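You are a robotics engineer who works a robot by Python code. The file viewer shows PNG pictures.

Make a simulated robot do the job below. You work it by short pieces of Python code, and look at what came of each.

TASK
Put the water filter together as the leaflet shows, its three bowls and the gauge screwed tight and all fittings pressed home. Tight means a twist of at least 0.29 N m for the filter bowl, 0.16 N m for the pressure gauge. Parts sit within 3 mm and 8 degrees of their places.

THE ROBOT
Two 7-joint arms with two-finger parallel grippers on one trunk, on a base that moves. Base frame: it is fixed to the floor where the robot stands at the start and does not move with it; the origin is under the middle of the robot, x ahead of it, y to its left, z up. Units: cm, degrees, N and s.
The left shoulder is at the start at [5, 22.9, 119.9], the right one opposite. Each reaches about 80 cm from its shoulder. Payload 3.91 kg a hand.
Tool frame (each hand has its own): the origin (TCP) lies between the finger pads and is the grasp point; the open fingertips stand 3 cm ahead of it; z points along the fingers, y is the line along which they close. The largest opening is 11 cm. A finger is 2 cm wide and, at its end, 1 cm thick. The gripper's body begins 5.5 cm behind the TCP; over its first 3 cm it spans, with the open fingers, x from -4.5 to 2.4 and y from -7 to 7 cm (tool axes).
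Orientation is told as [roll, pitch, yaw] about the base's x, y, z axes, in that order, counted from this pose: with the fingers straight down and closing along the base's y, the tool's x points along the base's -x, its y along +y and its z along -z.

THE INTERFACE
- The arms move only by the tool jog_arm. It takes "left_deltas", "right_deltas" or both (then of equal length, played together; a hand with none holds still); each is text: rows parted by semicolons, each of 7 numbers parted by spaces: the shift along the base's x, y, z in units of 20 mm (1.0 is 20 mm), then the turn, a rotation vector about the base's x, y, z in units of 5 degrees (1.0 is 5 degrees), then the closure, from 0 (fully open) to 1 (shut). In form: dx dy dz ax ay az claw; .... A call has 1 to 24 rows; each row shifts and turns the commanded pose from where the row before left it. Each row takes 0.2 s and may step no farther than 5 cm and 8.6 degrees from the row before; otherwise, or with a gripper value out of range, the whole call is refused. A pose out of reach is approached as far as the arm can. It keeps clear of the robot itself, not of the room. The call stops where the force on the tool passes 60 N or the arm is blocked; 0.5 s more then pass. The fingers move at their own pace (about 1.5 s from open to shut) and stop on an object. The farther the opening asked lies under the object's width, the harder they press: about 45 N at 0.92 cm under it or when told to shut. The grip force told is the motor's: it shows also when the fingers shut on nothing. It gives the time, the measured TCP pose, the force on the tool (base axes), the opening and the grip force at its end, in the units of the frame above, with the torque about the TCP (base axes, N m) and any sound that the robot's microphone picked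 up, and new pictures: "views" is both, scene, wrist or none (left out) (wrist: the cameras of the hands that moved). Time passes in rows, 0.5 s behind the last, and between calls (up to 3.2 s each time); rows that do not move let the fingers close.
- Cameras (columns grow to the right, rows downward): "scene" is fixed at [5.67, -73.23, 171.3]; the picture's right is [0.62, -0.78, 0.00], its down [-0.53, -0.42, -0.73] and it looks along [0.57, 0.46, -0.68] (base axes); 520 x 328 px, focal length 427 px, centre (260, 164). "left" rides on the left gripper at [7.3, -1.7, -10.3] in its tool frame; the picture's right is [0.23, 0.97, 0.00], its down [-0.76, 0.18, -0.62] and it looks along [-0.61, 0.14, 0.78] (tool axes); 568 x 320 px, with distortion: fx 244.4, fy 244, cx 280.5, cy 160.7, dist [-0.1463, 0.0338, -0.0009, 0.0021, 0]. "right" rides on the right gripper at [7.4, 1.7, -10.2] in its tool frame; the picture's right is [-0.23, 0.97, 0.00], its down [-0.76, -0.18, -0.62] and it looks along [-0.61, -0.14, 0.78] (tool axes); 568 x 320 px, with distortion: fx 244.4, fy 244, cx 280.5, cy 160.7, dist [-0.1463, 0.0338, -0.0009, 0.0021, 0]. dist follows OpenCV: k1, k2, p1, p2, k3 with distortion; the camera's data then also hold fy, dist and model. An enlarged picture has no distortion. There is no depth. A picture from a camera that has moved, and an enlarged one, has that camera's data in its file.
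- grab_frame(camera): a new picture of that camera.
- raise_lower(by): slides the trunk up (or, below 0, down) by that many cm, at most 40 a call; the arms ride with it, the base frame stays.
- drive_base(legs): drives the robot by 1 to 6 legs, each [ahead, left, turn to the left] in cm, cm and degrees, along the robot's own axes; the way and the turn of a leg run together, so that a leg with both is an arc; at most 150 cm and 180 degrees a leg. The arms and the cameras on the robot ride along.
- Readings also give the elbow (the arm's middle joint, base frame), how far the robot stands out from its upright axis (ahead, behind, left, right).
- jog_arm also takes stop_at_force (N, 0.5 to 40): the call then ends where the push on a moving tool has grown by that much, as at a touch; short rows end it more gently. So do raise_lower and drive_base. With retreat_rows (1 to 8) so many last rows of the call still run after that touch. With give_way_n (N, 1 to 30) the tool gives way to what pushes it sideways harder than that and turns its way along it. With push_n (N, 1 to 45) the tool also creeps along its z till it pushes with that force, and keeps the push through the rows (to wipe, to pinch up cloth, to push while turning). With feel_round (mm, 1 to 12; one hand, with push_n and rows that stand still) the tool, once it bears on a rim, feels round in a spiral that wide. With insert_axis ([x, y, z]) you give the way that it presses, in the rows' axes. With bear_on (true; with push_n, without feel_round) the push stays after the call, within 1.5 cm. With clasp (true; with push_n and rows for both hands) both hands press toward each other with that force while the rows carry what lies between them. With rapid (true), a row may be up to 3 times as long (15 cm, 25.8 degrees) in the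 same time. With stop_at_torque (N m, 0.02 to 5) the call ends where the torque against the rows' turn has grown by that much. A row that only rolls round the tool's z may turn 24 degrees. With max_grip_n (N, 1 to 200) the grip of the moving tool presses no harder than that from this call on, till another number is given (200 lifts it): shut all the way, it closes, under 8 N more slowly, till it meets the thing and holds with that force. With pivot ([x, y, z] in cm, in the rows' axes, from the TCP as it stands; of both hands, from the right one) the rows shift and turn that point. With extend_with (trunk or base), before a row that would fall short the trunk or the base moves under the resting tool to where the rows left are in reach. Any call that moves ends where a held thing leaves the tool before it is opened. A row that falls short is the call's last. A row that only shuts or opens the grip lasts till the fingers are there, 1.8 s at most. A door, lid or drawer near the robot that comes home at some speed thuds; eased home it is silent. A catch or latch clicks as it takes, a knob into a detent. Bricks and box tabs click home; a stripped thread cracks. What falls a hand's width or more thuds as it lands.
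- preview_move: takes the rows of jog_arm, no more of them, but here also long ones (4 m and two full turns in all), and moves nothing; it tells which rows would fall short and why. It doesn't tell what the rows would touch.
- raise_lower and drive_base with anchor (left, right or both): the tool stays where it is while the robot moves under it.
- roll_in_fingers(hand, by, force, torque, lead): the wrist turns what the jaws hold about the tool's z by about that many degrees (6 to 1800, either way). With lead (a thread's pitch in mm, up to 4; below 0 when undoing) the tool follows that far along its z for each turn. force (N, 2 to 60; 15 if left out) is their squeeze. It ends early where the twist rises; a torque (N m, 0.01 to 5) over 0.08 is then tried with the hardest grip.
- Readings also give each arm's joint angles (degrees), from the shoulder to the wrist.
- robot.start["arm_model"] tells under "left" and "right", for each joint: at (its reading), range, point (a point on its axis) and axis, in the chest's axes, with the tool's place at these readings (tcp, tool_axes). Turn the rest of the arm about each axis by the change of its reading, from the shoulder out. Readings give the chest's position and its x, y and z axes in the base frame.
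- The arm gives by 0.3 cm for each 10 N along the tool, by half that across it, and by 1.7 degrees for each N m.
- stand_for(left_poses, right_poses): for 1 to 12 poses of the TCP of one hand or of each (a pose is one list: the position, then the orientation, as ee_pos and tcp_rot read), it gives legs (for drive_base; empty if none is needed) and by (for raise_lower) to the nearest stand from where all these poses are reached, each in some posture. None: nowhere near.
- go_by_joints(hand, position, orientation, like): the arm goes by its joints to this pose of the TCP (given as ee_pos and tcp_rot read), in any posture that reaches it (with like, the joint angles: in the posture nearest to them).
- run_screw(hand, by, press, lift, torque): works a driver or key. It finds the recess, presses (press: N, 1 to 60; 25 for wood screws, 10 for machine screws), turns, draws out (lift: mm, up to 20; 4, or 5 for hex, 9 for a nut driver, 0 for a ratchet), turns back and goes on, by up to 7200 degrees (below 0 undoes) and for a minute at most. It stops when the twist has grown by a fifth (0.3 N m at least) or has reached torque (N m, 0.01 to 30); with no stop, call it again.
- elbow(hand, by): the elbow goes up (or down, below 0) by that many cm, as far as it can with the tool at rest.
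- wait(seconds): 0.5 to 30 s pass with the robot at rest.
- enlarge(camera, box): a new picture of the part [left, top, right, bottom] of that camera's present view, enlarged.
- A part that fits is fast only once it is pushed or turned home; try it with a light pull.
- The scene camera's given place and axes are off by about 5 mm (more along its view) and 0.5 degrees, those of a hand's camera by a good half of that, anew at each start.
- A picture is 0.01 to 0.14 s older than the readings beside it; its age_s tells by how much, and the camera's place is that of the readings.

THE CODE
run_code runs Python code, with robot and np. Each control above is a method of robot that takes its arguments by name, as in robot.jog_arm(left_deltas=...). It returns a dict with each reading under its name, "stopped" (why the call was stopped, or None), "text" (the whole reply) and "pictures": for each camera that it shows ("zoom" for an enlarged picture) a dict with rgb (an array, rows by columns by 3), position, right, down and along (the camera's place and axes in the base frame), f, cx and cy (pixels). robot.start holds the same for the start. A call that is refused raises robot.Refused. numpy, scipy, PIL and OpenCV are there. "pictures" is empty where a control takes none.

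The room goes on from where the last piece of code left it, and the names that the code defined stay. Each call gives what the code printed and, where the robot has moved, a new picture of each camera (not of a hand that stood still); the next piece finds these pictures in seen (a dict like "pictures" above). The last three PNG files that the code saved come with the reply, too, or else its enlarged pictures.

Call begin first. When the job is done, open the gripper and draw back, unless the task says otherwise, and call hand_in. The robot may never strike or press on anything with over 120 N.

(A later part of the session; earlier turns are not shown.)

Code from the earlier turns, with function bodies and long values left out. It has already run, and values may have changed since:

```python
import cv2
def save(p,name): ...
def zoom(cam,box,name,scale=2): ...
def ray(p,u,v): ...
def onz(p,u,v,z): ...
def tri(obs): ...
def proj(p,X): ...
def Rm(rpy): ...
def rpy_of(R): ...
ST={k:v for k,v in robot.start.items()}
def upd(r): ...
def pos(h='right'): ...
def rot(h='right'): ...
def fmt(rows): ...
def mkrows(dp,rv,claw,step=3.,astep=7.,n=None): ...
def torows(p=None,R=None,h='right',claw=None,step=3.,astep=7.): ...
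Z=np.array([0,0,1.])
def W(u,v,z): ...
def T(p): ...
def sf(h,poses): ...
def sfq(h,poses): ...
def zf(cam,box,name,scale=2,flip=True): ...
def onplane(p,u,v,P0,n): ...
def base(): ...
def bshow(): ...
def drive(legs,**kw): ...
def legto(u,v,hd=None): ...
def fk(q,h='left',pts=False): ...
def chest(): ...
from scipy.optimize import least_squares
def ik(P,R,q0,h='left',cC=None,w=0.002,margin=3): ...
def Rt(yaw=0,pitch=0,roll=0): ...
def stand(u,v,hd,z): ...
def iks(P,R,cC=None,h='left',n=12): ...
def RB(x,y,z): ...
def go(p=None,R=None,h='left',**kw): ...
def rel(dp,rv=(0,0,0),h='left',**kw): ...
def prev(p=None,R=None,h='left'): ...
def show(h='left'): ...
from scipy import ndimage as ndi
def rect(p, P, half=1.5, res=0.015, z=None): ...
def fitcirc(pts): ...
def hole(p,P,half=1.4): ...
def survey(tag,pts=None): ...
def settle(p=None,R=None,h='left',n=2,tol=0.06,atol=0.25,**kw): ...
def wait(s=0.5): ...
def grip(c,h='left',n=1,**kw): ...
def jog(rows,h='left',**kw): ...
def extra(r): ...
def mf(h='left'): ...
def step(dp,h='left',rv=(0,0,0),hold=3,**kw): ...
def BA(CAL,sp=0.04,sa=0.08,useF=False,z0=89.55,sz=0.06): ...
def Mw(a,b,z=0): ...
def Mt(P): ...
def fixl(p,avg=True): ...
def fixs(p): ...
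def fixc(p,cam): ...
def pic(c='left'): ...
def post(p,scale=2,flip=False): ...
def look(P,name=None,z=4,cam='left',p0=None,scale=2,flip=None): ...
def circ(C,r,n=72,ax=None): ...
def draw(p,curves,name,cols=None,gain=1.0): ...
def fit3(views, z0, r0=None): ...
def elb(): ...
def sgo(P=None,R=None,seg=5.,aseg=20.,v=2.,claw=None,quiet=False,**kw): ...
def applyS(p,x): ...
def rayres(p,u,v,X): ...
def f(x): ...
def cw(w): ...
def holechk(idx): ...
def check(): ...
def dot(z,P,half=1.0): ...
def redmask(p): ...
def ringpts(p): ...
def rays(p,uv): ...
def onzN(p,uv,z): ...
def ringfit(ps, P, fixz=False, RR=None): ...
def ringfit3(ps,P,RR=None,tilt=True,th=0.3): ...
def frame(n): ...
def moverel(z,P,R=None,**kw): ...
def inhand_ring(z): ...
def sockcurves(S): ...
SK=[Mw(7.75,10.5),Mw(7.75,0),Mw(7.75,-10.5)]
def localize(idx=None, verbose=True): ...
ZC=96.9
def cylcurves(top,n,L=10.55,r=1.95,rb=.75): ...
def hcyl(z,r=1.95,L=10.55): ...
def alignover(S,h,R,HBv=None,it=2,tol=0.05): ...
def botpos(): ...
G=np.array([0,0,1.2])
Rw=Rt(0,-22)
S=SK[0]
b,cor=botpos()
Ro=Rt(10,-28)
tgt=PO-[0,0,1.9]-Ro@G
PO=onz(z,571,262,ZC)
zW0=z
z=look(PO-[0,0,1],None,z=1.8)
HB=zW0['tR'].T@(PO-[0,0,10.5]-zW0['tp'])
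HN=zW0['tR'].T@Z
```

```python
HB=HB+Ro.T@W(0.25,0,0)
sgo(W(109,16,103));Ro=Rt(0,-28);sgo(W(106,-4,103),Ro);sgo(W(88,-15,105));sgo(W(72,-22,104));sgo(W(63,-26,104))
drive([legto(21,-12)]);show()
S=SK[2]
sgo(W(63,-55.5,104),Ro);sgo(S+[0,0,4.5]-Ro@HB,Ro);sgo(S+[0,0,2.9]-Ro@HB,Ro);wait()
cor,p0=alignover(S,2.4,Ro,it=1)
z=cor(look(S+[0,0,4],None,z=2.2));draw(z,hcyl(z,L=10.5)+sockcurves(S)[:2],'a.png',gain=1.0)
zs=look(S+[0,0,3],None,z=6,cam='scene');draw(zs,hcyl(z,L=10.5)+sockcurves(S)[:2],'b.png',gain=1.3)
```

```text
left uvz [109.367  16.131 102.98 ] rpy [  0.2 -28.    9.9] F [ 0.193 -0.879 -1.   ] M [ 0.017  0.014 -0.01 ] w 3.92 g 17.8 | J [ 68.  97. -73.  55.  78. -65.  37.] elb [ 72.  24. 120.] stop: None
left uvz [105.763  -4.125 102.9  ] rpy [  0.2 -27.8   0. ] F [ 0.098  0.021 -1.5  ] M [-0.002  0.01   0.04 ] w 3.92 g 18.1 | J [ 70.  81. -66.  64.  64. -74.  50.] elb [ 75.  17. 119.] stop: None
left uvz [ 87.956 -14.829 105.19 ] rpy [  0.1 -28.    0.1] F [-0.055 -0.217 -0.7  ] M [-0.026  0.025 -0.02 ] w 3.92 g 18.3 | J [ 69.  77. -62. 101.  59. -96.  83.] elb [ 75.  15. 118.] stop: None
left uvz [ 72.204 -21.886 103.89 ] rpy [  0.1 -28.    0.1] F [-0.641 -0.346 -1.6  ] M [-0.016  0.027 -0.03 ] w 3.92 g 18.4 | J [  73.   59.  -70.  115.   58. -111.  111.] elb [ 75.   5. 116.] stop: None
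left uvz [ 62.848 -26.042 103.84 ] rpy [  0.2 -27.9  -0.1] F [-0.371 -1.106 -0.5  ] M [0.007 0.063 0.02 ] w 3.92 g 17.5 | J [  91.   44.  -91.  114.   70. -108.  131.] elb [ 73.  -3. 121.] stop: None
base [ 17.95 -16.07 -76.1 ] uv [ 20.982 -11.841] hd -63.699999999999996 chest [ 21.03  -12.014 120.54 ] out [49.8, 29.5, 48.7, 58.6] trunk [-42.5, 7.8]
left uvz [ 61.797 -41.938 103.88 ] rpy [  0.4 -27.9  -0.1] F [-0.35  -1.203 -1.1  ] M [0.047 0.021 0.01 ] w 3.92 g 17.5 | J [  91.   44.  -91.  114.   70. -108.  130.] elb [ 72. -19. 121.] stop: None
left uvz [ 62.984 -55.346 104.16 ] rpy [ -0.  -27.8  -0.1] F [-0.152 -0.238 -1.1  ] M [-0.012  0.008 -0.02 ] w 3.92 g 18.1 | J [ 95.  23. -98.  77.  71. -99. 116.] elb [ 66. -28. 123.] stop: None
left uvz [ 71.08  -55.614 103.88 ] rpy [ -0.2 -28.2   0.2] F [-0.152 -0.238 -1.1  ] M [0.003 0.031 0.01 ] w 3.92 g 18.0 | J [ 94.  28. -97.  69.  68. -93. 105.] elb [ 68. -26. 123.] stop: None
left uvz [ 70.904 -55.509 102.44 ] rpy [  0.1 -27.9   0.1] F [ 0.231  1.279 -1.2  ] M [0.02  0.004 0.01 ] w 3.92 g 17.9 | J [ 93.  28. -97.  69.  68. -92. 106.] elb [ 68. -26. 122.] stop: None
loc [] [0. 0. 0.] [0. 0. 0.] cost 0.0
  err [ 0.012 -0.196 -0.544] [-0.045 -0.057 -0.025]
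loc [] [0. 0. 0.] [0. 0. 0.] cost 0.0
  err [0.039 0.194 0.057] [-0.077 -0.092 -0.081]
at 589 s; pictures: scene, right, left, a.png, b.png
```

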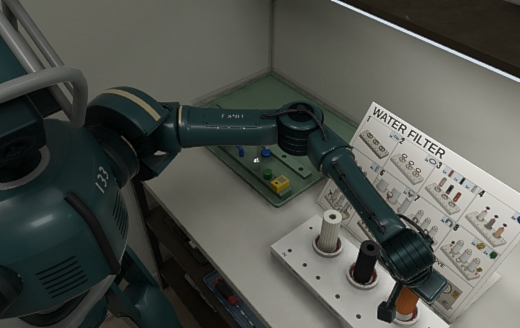

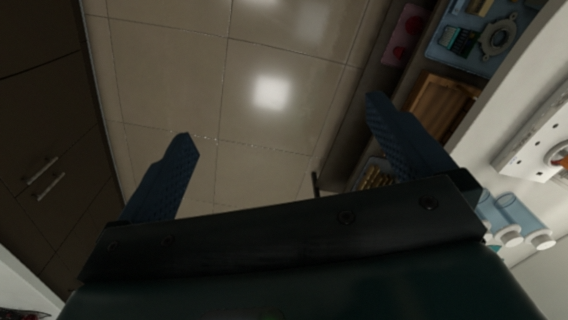

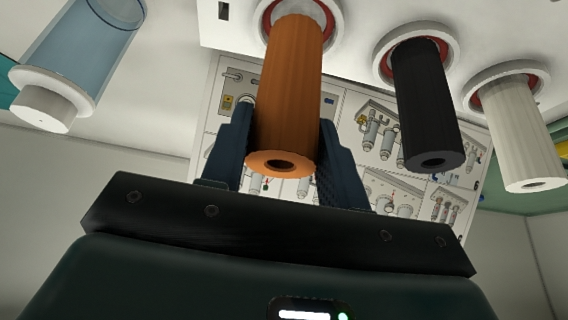

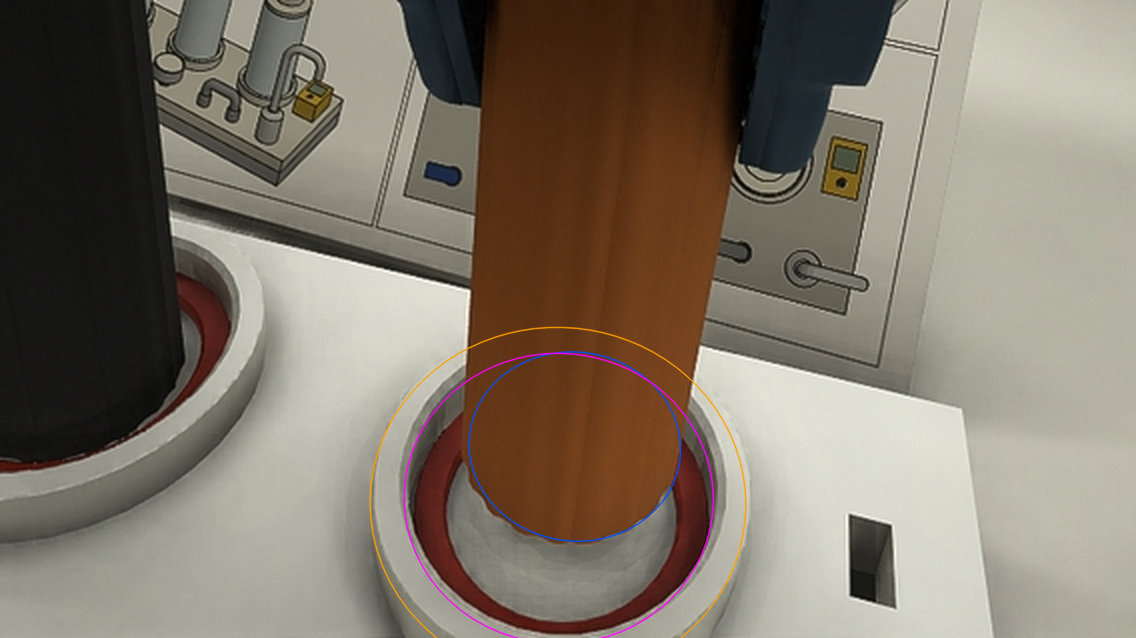

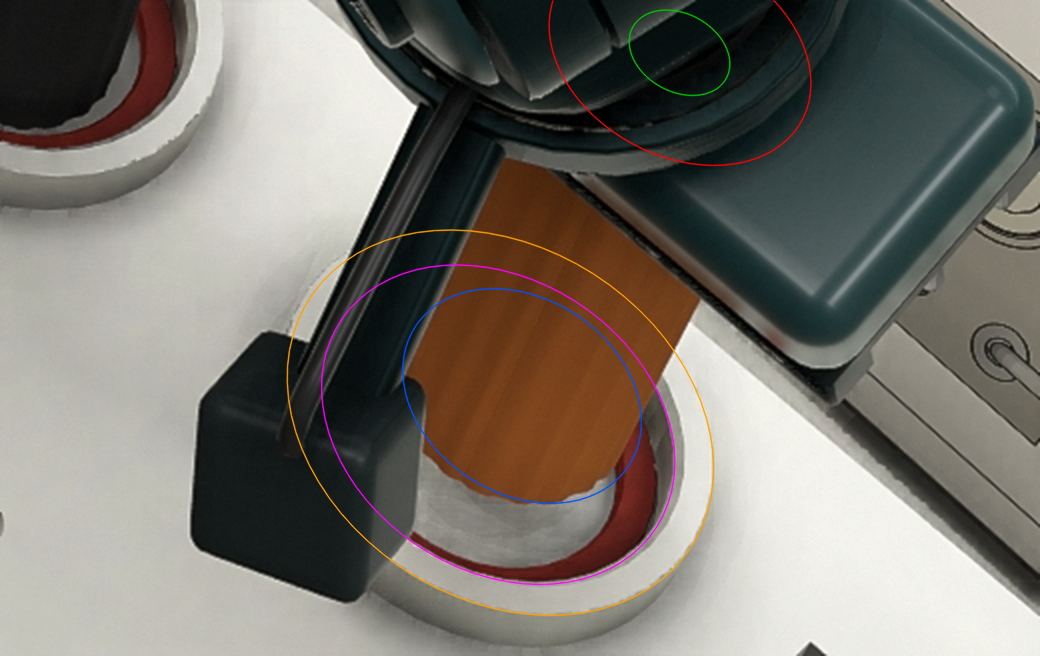

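```python
rel(W(0.07,0.15,-0.2),n=2)
r=rel([0,0,-2.7],n=24,stop_at_force=4);show()
b,cor=botpos();print('bottom',T(b-S))
if b[2]-S[2]<0.35:
  for i in range(4):
    step([0,0,-0.12]);print(T(pos('left')),mf(),ST['left_moment'])
    if mf()[2]>5:break
b,cor=botpos();print('bottom',T(b-S))
z=cor(look(S+[0,0,4],None,z=2.2));draw(z,hcyl(z,L=10.5)+sockcurves(S)[:2],'a.png',gain=1.0)
```

```text
>> stopped in row 9 (left hand): the force on the tool changed by as much as was asked; the commanded pose now lies on the row's line, as far along as the tool got
STOPPED: stopped in row 9 (left hand): the force on the tool changed by as much as was asked; the commanded pose now lies on the row's line, as far along as the tool got
left uvz [ 70.996 -55.602 100.88 ] rpy [ -0.1 -28.4   0.2] F [ 0.369  0.184 -1.4  ] M [-0.018  0.037  0.01 ] w 3.92 g 17.3 | J [ 91.  28. -98.  69.  66. -91. 106.] elb [ 68. -26. 121.] stop: stopped in row 9 (left hand): the force on the tool changed by as much as was asked; the commanded pose now lies on the row's line, as far along as the tool got
bottom [ 0.14  -0.04   1.465]
bottom [ 0.14  -0.04   1.465]
at 592 s; pictures: scene, left, a.png
```

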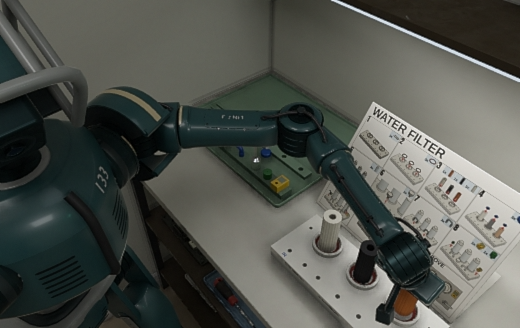

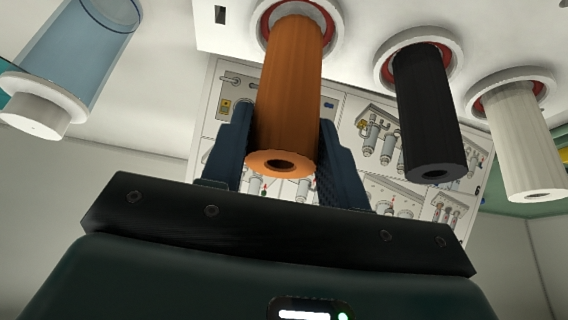

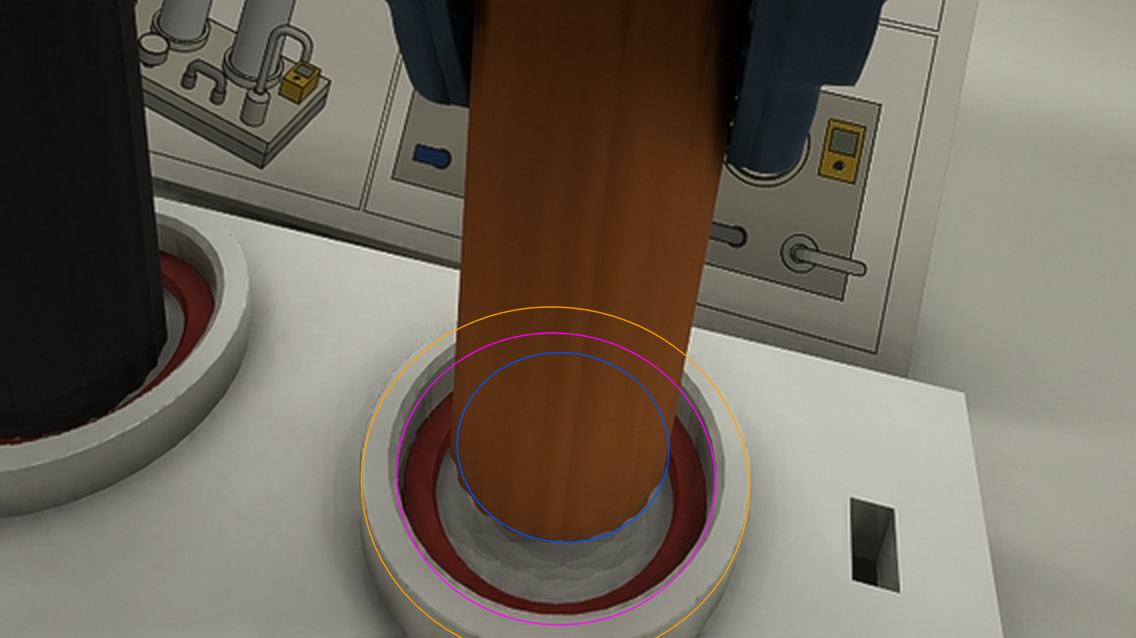

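```python
for i in range(4):
    step([0,0,-0.1],hold=5);print(T(pos('left')),mf(),T(ST['left_moment']))
    if mf()[2]>4:break
zs=look(S+[0,0,3],'b.png',z=6,cam='scene')
```

```text
[ 70.876 -55.618 100.91 ] [ 1.399 -1.239  1.56 ] [-0.175 -0.274 -0.03 ]
[ 70.971 -55.628 100.63 ] [ 1.633 -0.348 -1.44 ] [-0.094 -0.133 -0.01 ]
[ 70.974 -55.596 100.6  ] [ 1.821 -1.156 -0.58 ] [-0.153 -0.187  0.03 ]
[ 70.905 -55.56  100.63 ] [ 2.476 -0.879 -0.64 ] [-0.083 -0.274 -0.02 ]
at 597 s; pictures: scene, left, b.png
```

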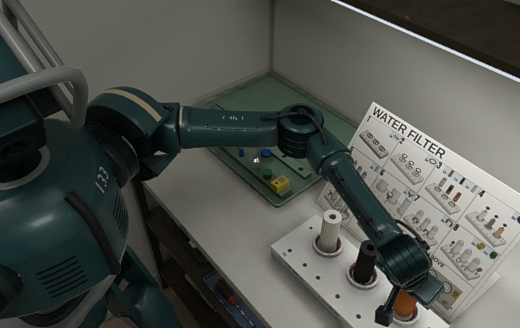

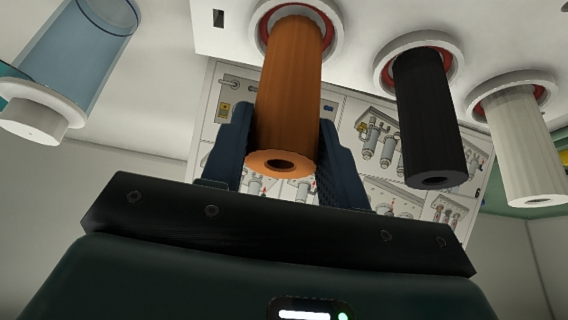

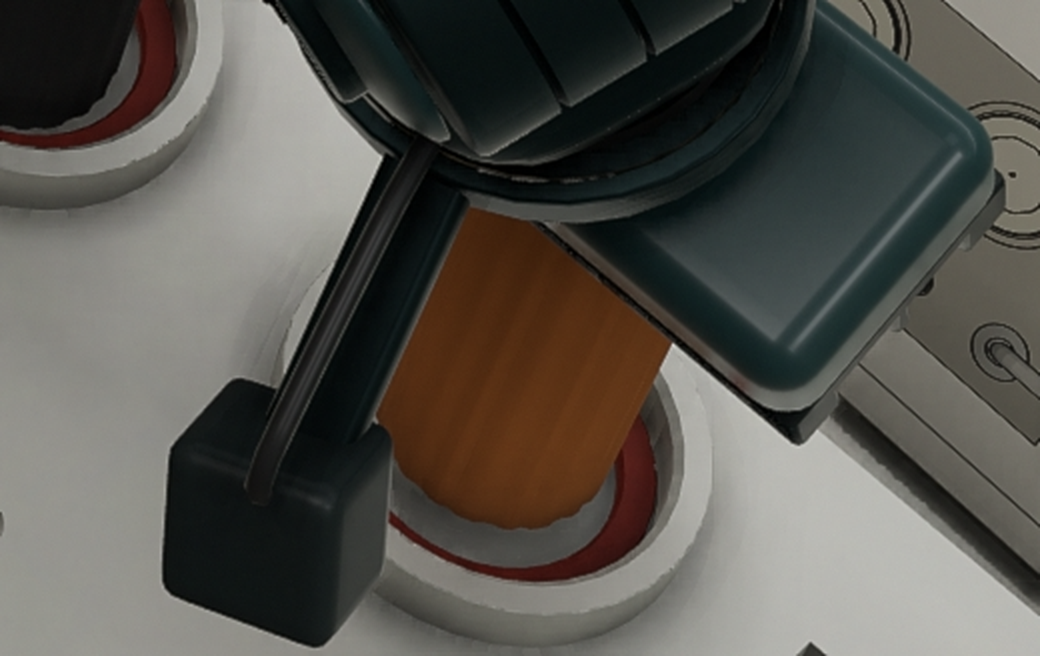

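```python
step(W(0.12,-0.06,0),hold=4);print(mf(),T(ST['left_moment']))
r=rel([0,0,-1.7],n=16,stop_at_force=4);show()
b,cor=botpos();print('bottom',T(b-S))
for i in range(4):
    step([0,0,-0.12]);print(T(pos('left')),mf(),ST['left_moment'])
    if mf()[2]>5:break
b,cor=botpos();print('bottom',T(b-S))
z=cor(look(S+[0,0,4],None,z=2.2));draw(z,hcyl(z,L=10.5)+sockcurves(S)[:2],'a.png',gain=1.0)
```

```text
[ 1.059 -0.3   -1.15 ] [-0.049 -0.103  0.   ]
  >> stopped in row 13 (left hand): the force on the tool changed by as much as was asked; the commanded pose now lies on the row's line, as far along as the tool got
STOPPED: stopped in row 13 (left hand): the force on the tool changed by as much as was asked; the commanded pose now lies on the row's line, as far along as the tool got
left uvz [ 70.912 -55.733  99.49 ] rpy [  0.1 -28.1   0.1] F [ 0.186  0.553 -0.6  ] M [-0.038  0.033  0.   ] w 3.92 g 17.8 | J [ 89.  27. -98.  68.  65. -90. 106.] elb [ 68. -26. 120.] stop: stopped in row 13 (left hand): the force on the tool changed by as much as was asked; the commanded pose now lies on the row's line, as far along as the tool got
bottom [ 0.045 -0.14   0.024]
[ 71.025 -55.595  99.4  ] [-1.227 -0.147  1.97 ] [0.02, 0.16, 0.0]
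[ 71.001 -55.58   99.41 ] [-0.527 -0.116  4.23 ] [0.0, 0.14, 0.03]
[ 71.017 -55.556  99.41 ] [-0.625 -0.885  5.58 ] [-0.02, 0.13, -0.02]
bottom [ 0.146  0.015 -0.02 ]
at 604 s; pictures: scene, left, a.png
```

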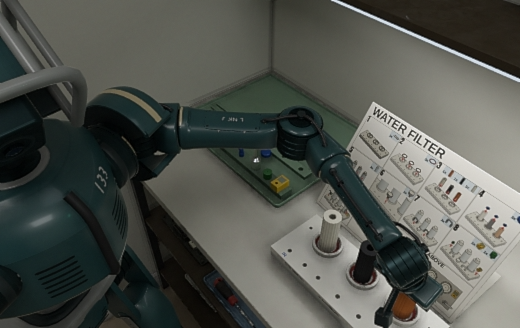

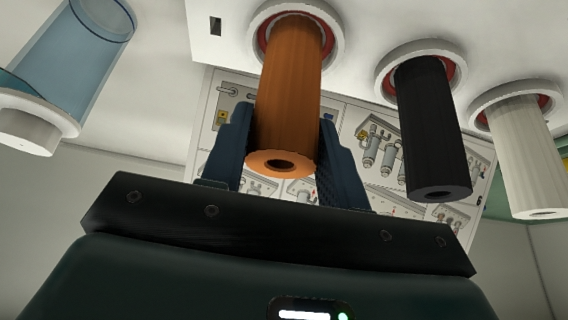

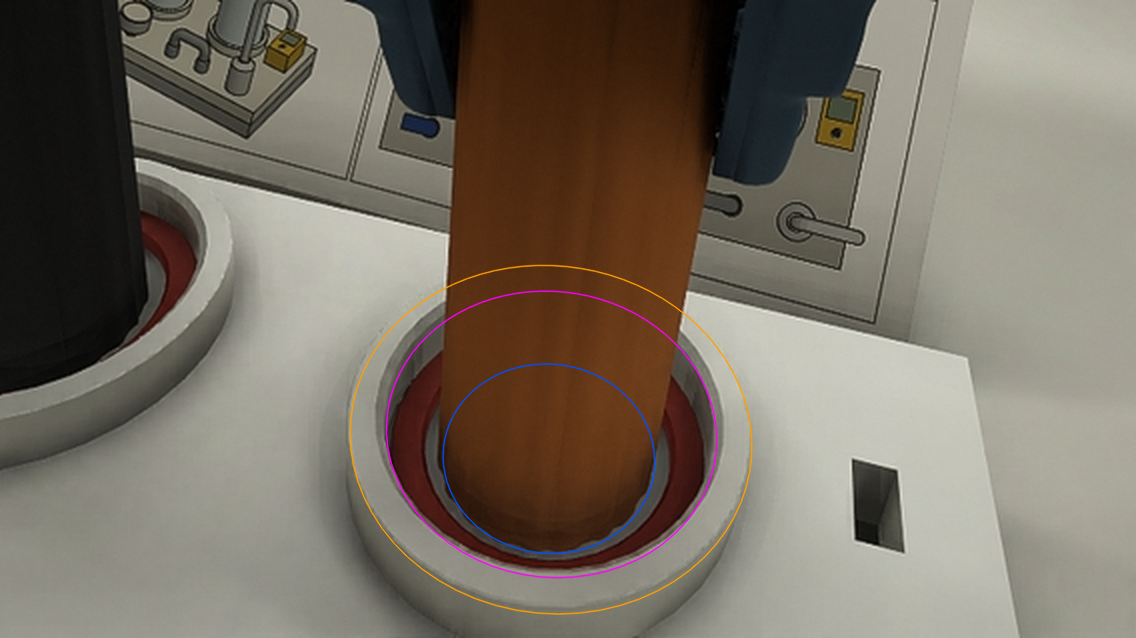

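```python
step([0,0,0.2]);grip(cw(6.0),n=2);rel([0,0,8],step=1.5);show()
sgo(W(70,-50,109),Rt(0,-10));sgo(W(78,-18,109),Rt(0));sgo(W(88,-12.9,104))
CP=W(93.7,-12.8,88.5)
sgo(W(90,-12.9,97),Rt(0),claw=cw(5.2));wait()
c1a=look(CP,'a.png',z=4)
sgo(CP+[0,0,4.5],Rt(0));wait()
c1b=look(CP,'b.png',z=4)
c1s=look(CP-[0,0,1],'c.png',z=6,cam='scene')
```

```text
left uvz [ 71.061 -55.71  107.23 ] rpy [ -0.2 -28.    0.1] F [-0.033 -0.314  0.1  ] M [0.027 0.016 0.01 ] w 6.02 g 0.1 | J [ 96.  28. -93.  68.  68. -98. 102.] elb [ 67. -26. 123.] stop: None
left uvz [ 70.191 -49.799 109.09 ] rpy [  0.1 -10.1   0. ] F [0.229 0.357 0.1  ] M [-0.017 -0.014 -0.01 ] w 6.02 g 0.1 | J [  94.   40.  -84.   78.   82. -101.  101.] elb [ 71. -21. 123.] stop: None
left uvz [ 77.808 -17.94  108.94 ] rpy [-0.1  0.1 -0.1] F [-0.934 -0.41   0.2  ] M [ 0.029  0.006 -0.02 ] w 6.02 g 0.1 | J [  92.  100.  -76.  114.   96. -104.   79.] elb [ 70.  10. 120.] stop: None
left uvz [ 88.186 -13.079 104.1  ] rpy [ 0.   0.2 -0.1] F [-0.295 -0.986 -0.1  ] M [0.029 0.006 0.   ] w 6.02 g 0.1 | J [ 85. 101. -80.  93.  91. -95.  56.] elb [ 70.  10. 120.] stop: None
left uvz [ 89.908 -12.761  97.12 ] rpy [ 0.   0.1 -0.1] F [ 0.248 -0.662 -0.2  ] M [ 0.005  0.022 -0.01 ] w 5.2 g 0.0 | J [ 79.  99. -88.  88.  92. -82.  53.] elb [ 71.   9. 120.] stop: None
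left uvz [ 93.493 -12.721  92.97 ] rpy [0.  0.  0.2] F [-0.436 -0.813  0.2  ] M [-0.043  0.011 -0.08 ] w 5.2 g 0.0 | J [ 76.  92. -92.  76.  95. -75.  46.] elb [ 72.   7. 119.] stop: None
at 624 s; pictures: scene, left, a.png, b.png, c.png
```

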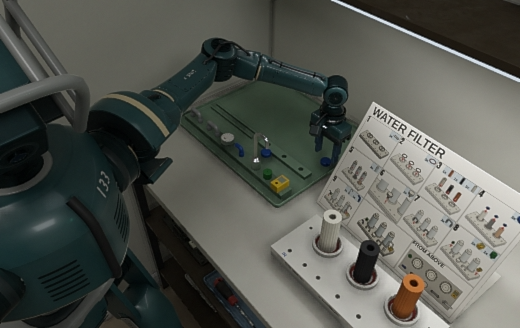

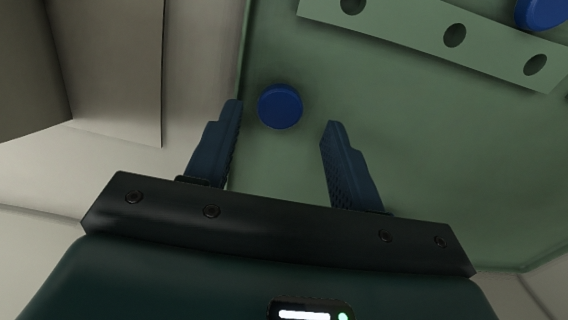

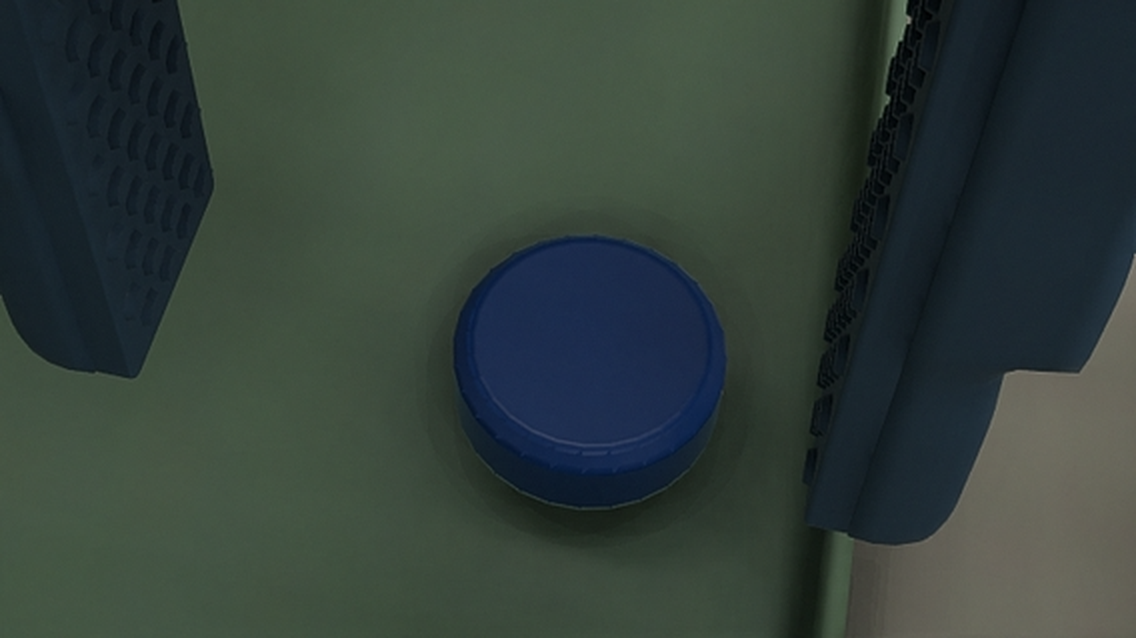

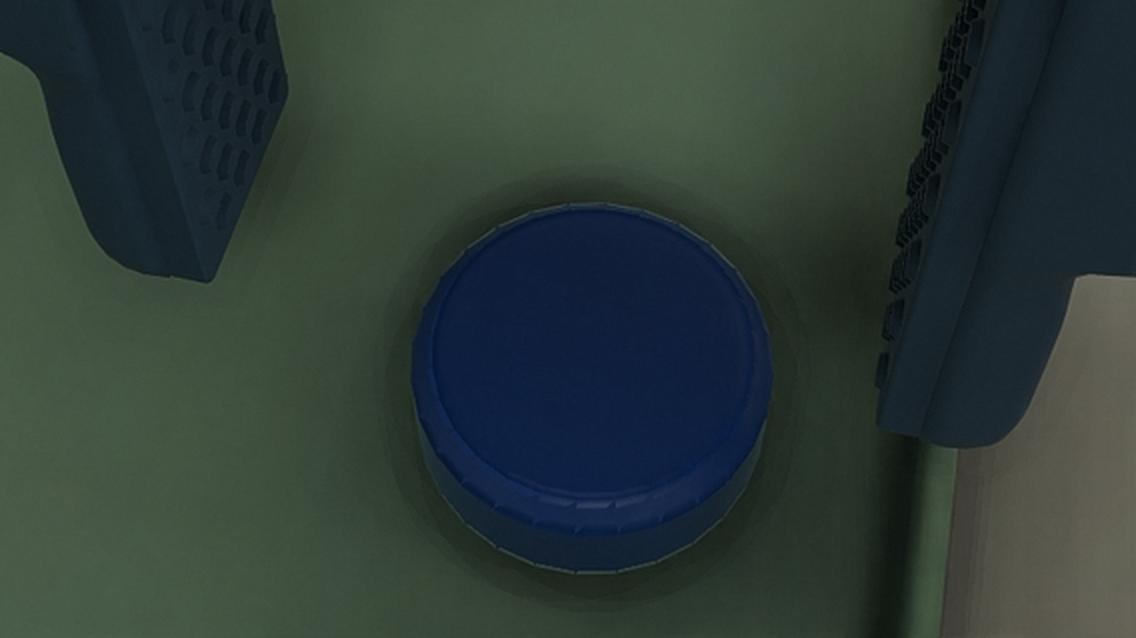

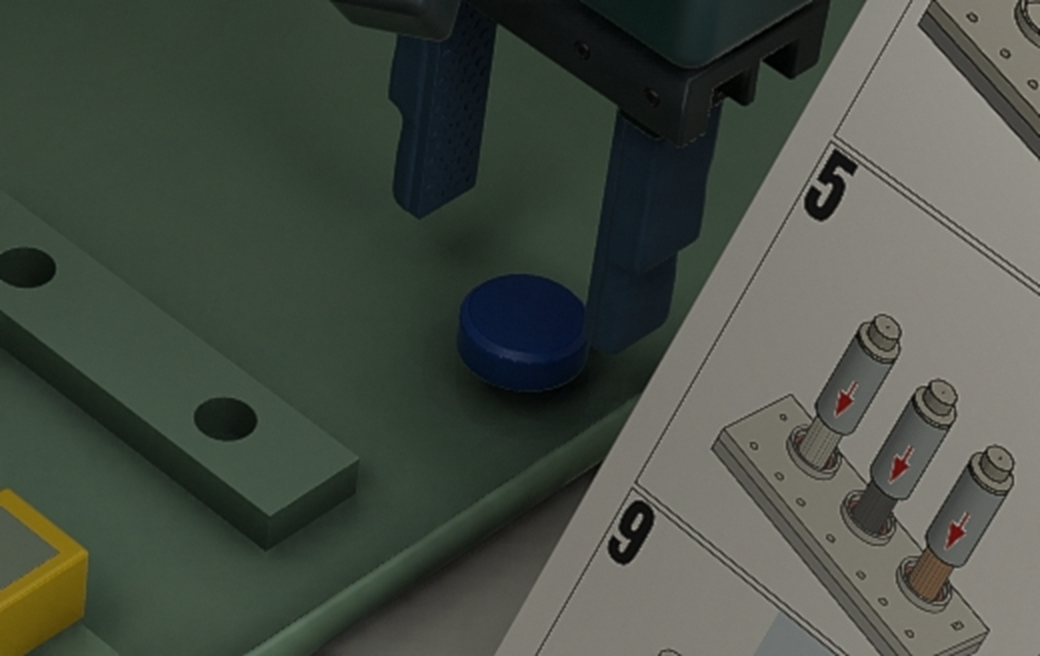

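```python
def bluepts(p,P):
    a=p['rgb'].astype(float);m=(a[...,2]>1.25*a[...,1])&(a[...,2]>1.9*a[...,0])&(a[...,2]-a[...,1]>14)
    m=ndi.binary_fill_holes(ndi.binary_opening(m,iterations=2));lab,n=ndi.label(m);u,v=proj(p,P)[0]
    l=lab[int(v),int(u)];assert l>0
    cs,_=cv2.findContours((lab==l).astype(np.uint8),cv2.RETR_EXTERNAL,cv2.CHAIN_APPROX_NONE);return cs[0][::4,0].astype(float)
def hullres(p,pts,curves):
    uv=proj(p,np.vstack(curves)).astype(np.float32);h=cv2.convexHull(uv)
    return np.array([-cv2.pointPolygonTest(h,(float(a),float(b)),True) for a,b in pts])
def capmodel(top,r,t,n=Z): F=frame(n);return [circ(top,r-.2,48,F),circ(top-.2*n,r,48,F),circ(top-t*n,r,48,F)]
def capfit(ps,P,dims=None,fixz=False,n=Z):
    D=[(p,bluepts(p,P)) for p in ps]
    def f(x):
        r,t=(x[3],x[4]) if dims is None else dims;top=np.r_[x[:2],P[2] if fixz else x[2]]
        return np.r_[np.concatenate([hullres(p,q,capmodel(top,r,t,n))*np.linalg.norm(top-p['position'])/p['f'] for p,q in D]),1e-3*(x[2]-P[2]),1e-3*(x[3]-1.6),1e-3*(x[4]-1)]
    x0=np.r_[P,1.6,1.0]
    g=lambda y:f(x0+y-1)
    s=least_squares(g,np.ones(5),loss='cauchy',f_scale=0.05,diff_step=2e-3);x=x0+s.x-1
    return np.r_[x[:2],P[2] if fixz else x[2]],x[3:],np.median(np.abs(s.fun))
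C,CD,e=capfit([c1a,c1b,c1s],CP);print(T(C),CD,e)
for p_ in (c1a,c1b,c1s): print([T(v) if i==0 else v for i,v in enumerate(capfit([p_],C,None,True))])
draw(c1b,capmodel(C,*CD),'a.png',gain=2)
```

```text
[ 93.484 -13.104  88.36 ] [1.545 0.971] 0.03160148656917236
[array([ 93.51, -13.15,  88.36]), array([1.56 , 0.945]), np.float64(0.015239102530057697)]
[array([ 93.45 , -13.077,  88.36 ]), array([1.565, 0.857]), np.float64(0.013760203508177518)]
[array([ 93.527, -13.004,  88.36 ]), array([1.432, 1.165]), np.float64(0.023082815286387483)]
at 624 s; pictures: a.png
```

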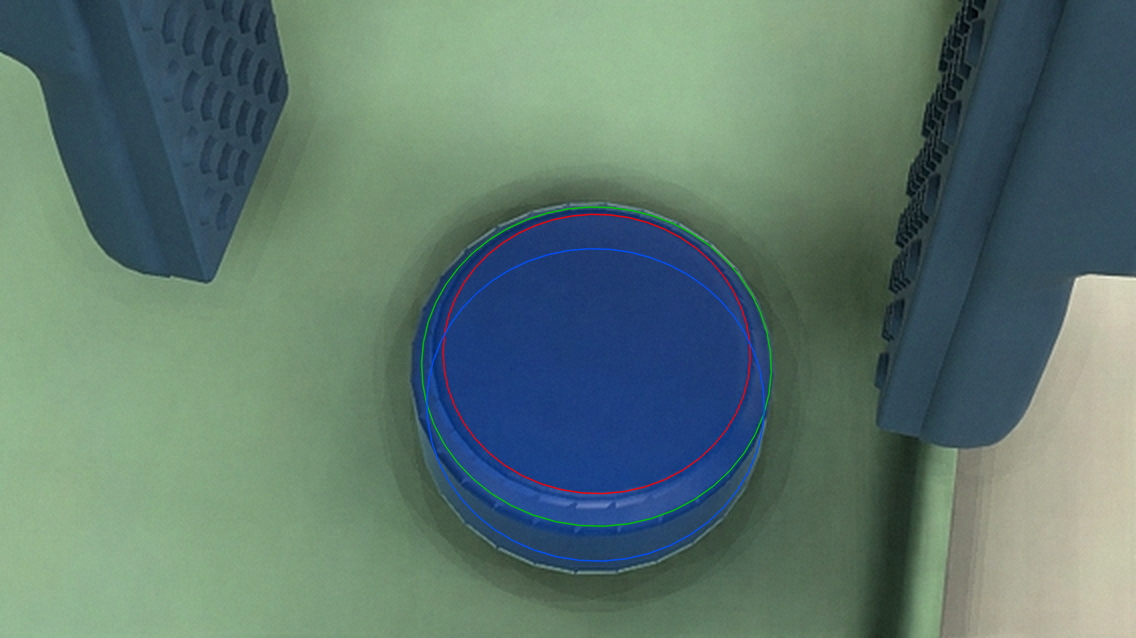

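```python
CD=np.array([1.58,0.97]);ZCAP=88.38
C=capfit([c1b],np.r_[C[:2],ZCAP],CD,True)[0];print(T(C))
moverel(c1b,C+[0,0,2.2],Rt(0),claw=cw(4.6),step=0.5,stop_at_force=3);wait();show()
z=look(C,None,z=3.5);C=capfit([z],C,CD,True)[0];HT=z['tR'].T@(C-z['tp']);print(HT)
grip(1.0,n=2,max_grip_n=20);show()
rel([0,0,3],step=0.6);wait()
HT[1]=0;HN=np.array([0,0,-1.])
def hcap(z): 
    n=z['tR']@HN;t=z['tp']+z['tR']@HT;return [circ(t,1.4,ax=frame(n)),circ(t-.2*n,1.6,ax=frame(n)),circ(t-1.0*n,1.6,ax=frame(n))]
z=look(pos('left')+rot('left')@HT,None,z=4);draw(z,hcap(z),'a.png',gain=2)
```

```text
[ 93.456 -13.074  88.38 ]
left uvz [ 93.399 -13.181  90.56 ] rpy [ 0.2 -0.4 -0.3] F [-0.553  0.186  0.   ] M [-0.041  0.001  0.01 ] w 4.54 g 0.3 | J [ 73.  91. -93.  74.  96. -71.  46.] elb [ 72.   6. 119.] stop: None
[0.043 0.05  2.194]
left uvz [ 93.399 -13.181  90.57 ] rpy [ 0.2 -0.4 -0.3] F [0.326 0.379 0.6  ] M [-0.031  0.003  0.01 ] w 3.08 g 17.1 | J [ 73.  91. -93.  74.  96. -71.  46.] elb [ 72.   6. 119.] stop: None
at 629 s; pictures: scene, left, a.png
```

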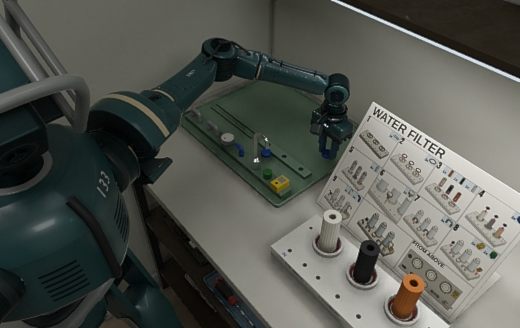

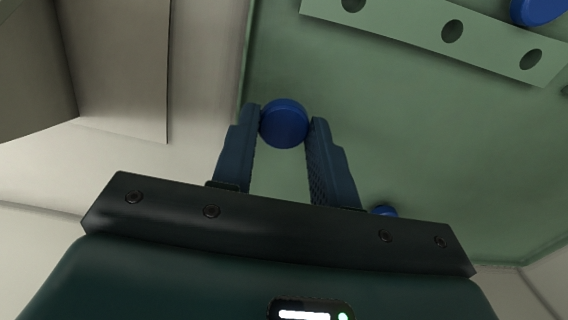

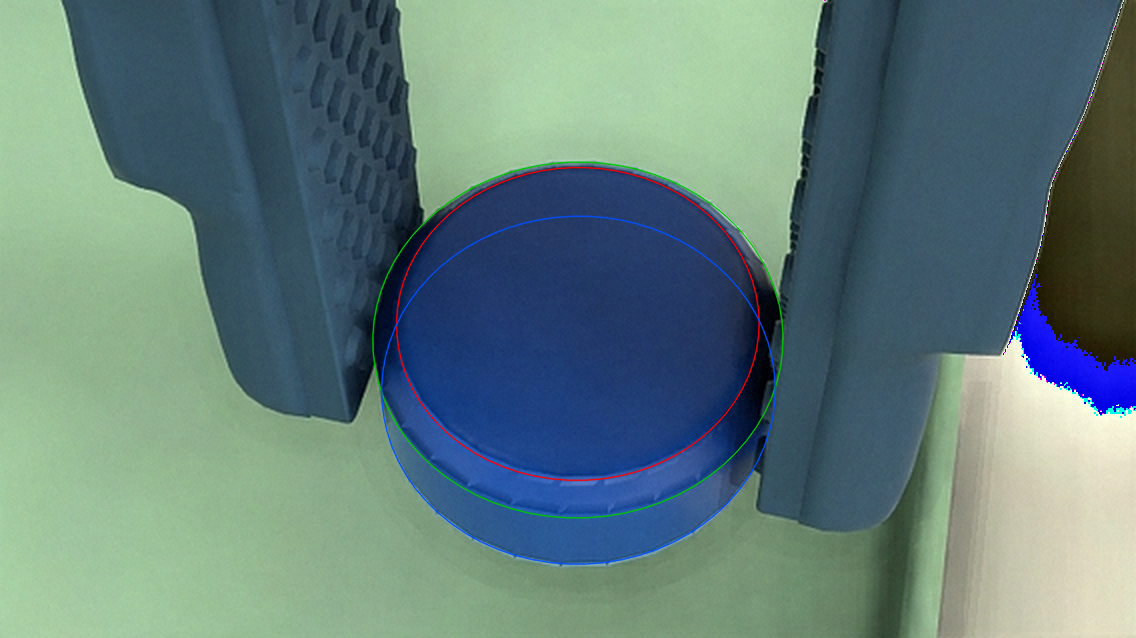

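```python
ZT=89.52+10.5
HB=HT+[0,0,2.0]
sgo(W(90,-12,106));sgo(W(76,-20,109));sgo(W(72,-40,109))
S=SK[2]+[0,0,10.5]
sgo(S+[0,0,3.6]-Rt(0)@HB,Rt(0));wait()
cor,p0,n=localize()
z=cor(look(S,None,z=3.5));draw(z,[circ(S,1.95),circ(S,.87),[S]],'a.png',gain=1.2)
zs=look(S+[0,0,1],None,z=6,cam='scene');draw(zs,[circ(S,1.95),circ(S,.87)]+hcap(z),'b.png',gain=1.3)
```

```text
left uvz [ 90.069 -12.378 105.9  ] rpy [ 0.2 -0.4 -0.3] F [-0.553  0.186  0.   ] M [-0.01  -0.002 -0.03 ] w 3.08 g 17.2 | J [ 82.  99. -74.  88.  91. -98.  52.] elb [ 70.  10. 121.] stop: None
left uvz [ 75.969 -19.686 108.78 ] rpy [ 0.2 -0.4 -0.2] F [ 0.348  0.281 -0.7  ] M [ 0.021 -0.047 -0.01 ] w 3.08 g 17.9 | J [  82.   97.  -67.  116.   97. -103.   84.] elb [ 71.   9. 121.] stop: None
left uvz [ 71.973 -40.489 109.19 ] rpy [ 0.2 -0.3 -0.2] F [-0.162  0.272  0.6  ] M [ 0.018 -0.037 -0.01 ] w 3.08 g 17.6 | J [  86.   57.  -69.   93.   88. -108.   99.] elb [ 74. -12. 119.] stop: None
left uvz [ 71.716 -55.198 107.62 ] rpy [ 0.1  0.1 -0.2] F [-0.021  0.098  0.   ] M [ 0.022 -0.005  0.   ] w 3.08 g 17.0 | J [  89.   28.  -72.   51.   78. -103.   86.] elb [ 67. -26. 120.] stop: None
loc [0, 1, 2, 3] [-0.08  -0.046 -0.125] [-0.061  0.039  0.006] cost 1.6
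at 645 s; pictures: scene, left, a.png, b.png
```

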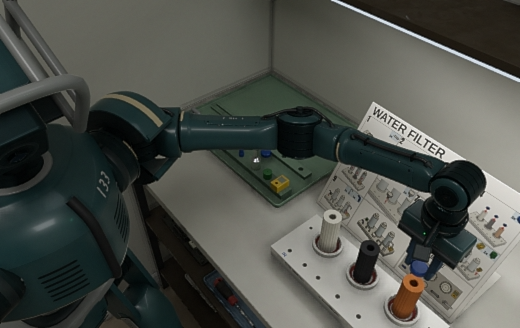

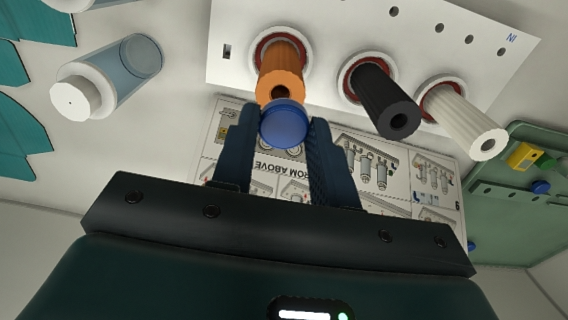

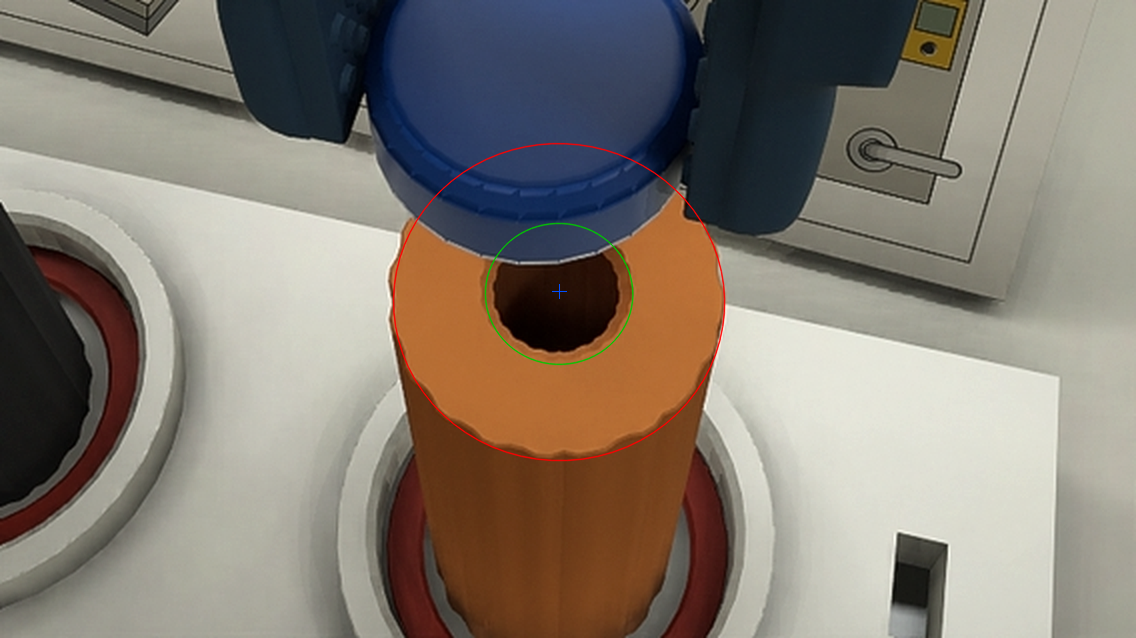

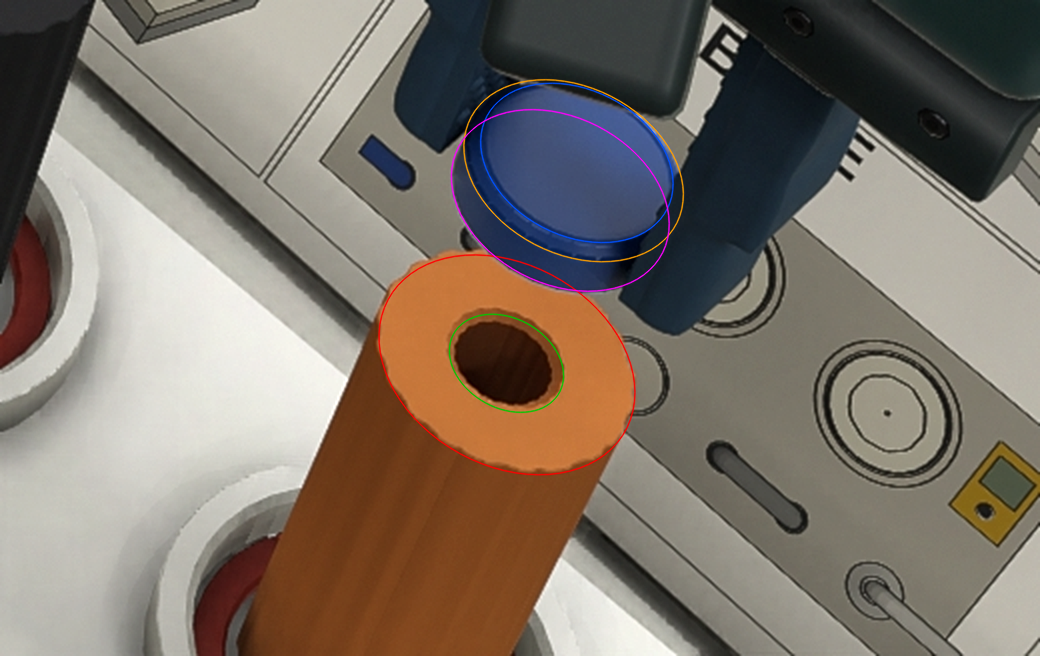

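```python
S=S+W(0.03,0.04,0)
moverel(z,S+[0,0,0.7]-Rt(0)@HB,Rt(0),n=4);wait()
cor,p0=alignover(S,0.5,Rt(0),it=1)
r=rel([0,0,-1.9],n=20,stop_at_force=4);show()
b,cor=botpos();print('plug end',T(b-S))
def pressin(fmax,dz=0.12,nmax=12,ref=None):
    for i in range(nmax):
        step([0,0,-dz]);print('  z %.2f'%pos('left')[2],mf(),T(ST['left_moment']))
        if mf()[2]>fmax:break
pressin(10)
b,cor=botpos();print('plug end',T(b-S))
z=cor(look(S,None,z=3.5));draw(z,[circ(S,1.95)]+hcap(z),'a.png',gain=1.2)
zs=look(S+[0,0,1],None,z=6,cam='scene');draw(zs,[circ(S,1.95),circ(S,1.6)],'b.png',gain=1.3)
```

```text
loc [1, 2, 3] [-0.073 -0.028 -0.008] [-0.005  0.023 -0.013] cost 0.4
  err [ 0.108  0.1   -0.489] [ 0.049 -0.141 -0.301]
loc [1, 2, 3] [-0.087  0.009 -0.071] [-0.022  0.03  -0.015] cost 0.8
  err [-0.021 -0.099  0.079] [ 0.024 -0.105 -0.284]
  >> stopped in row 19 (left hand): the force on the tool changed by as much as was asked; the commanded pose now lies on the row's line, as far along as the tool got
STOPPED: stopped in row 19 (left hand): the force on the tool changed by as much as was asked; the commanded pose now lies on the row's line, as far along as the tool got
left uvz [ 71.801 -55.537 103.29 ] rpy [0.  0.1 0.3] F [0.207 0.455 0.   ] M [-0.002  0.01   0.03 ] w 3.08 g 17.4 | J [ 84.  28. -72.  52.  77. -98.  86.] elb [ 68. -26. 118.] stop: stopped in row 19 (left hand): the force on the tool changed by as much as was asked; the commanded pose now lies on the row's line, as far along as the tool got
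plug end [-0.     0.013 -0.969]
  z 103.29 [0.752 0.258 2.13 ] [-0.028 -0.057  0.01 ]
  z 103.28 [0.623 0.147 4.03 ] [ 0.013 -0.059 -0.03 ]
  z 103.28 [-0.952  0.835  7.39 ] [ 0.041 -0.001  0.04 ]
  z 103.28 [0.248 1.109 8.79 ] [ 0.007 -0.08   0.   ]
  z 103.28 [ 1.11   0.306 10.4  ] [ 0.04  -0.042 -0.02 ]
plug end [-0.005 -0.003 -0.977]
at 657 s; pictures: scene, left, a.png, b.png
```

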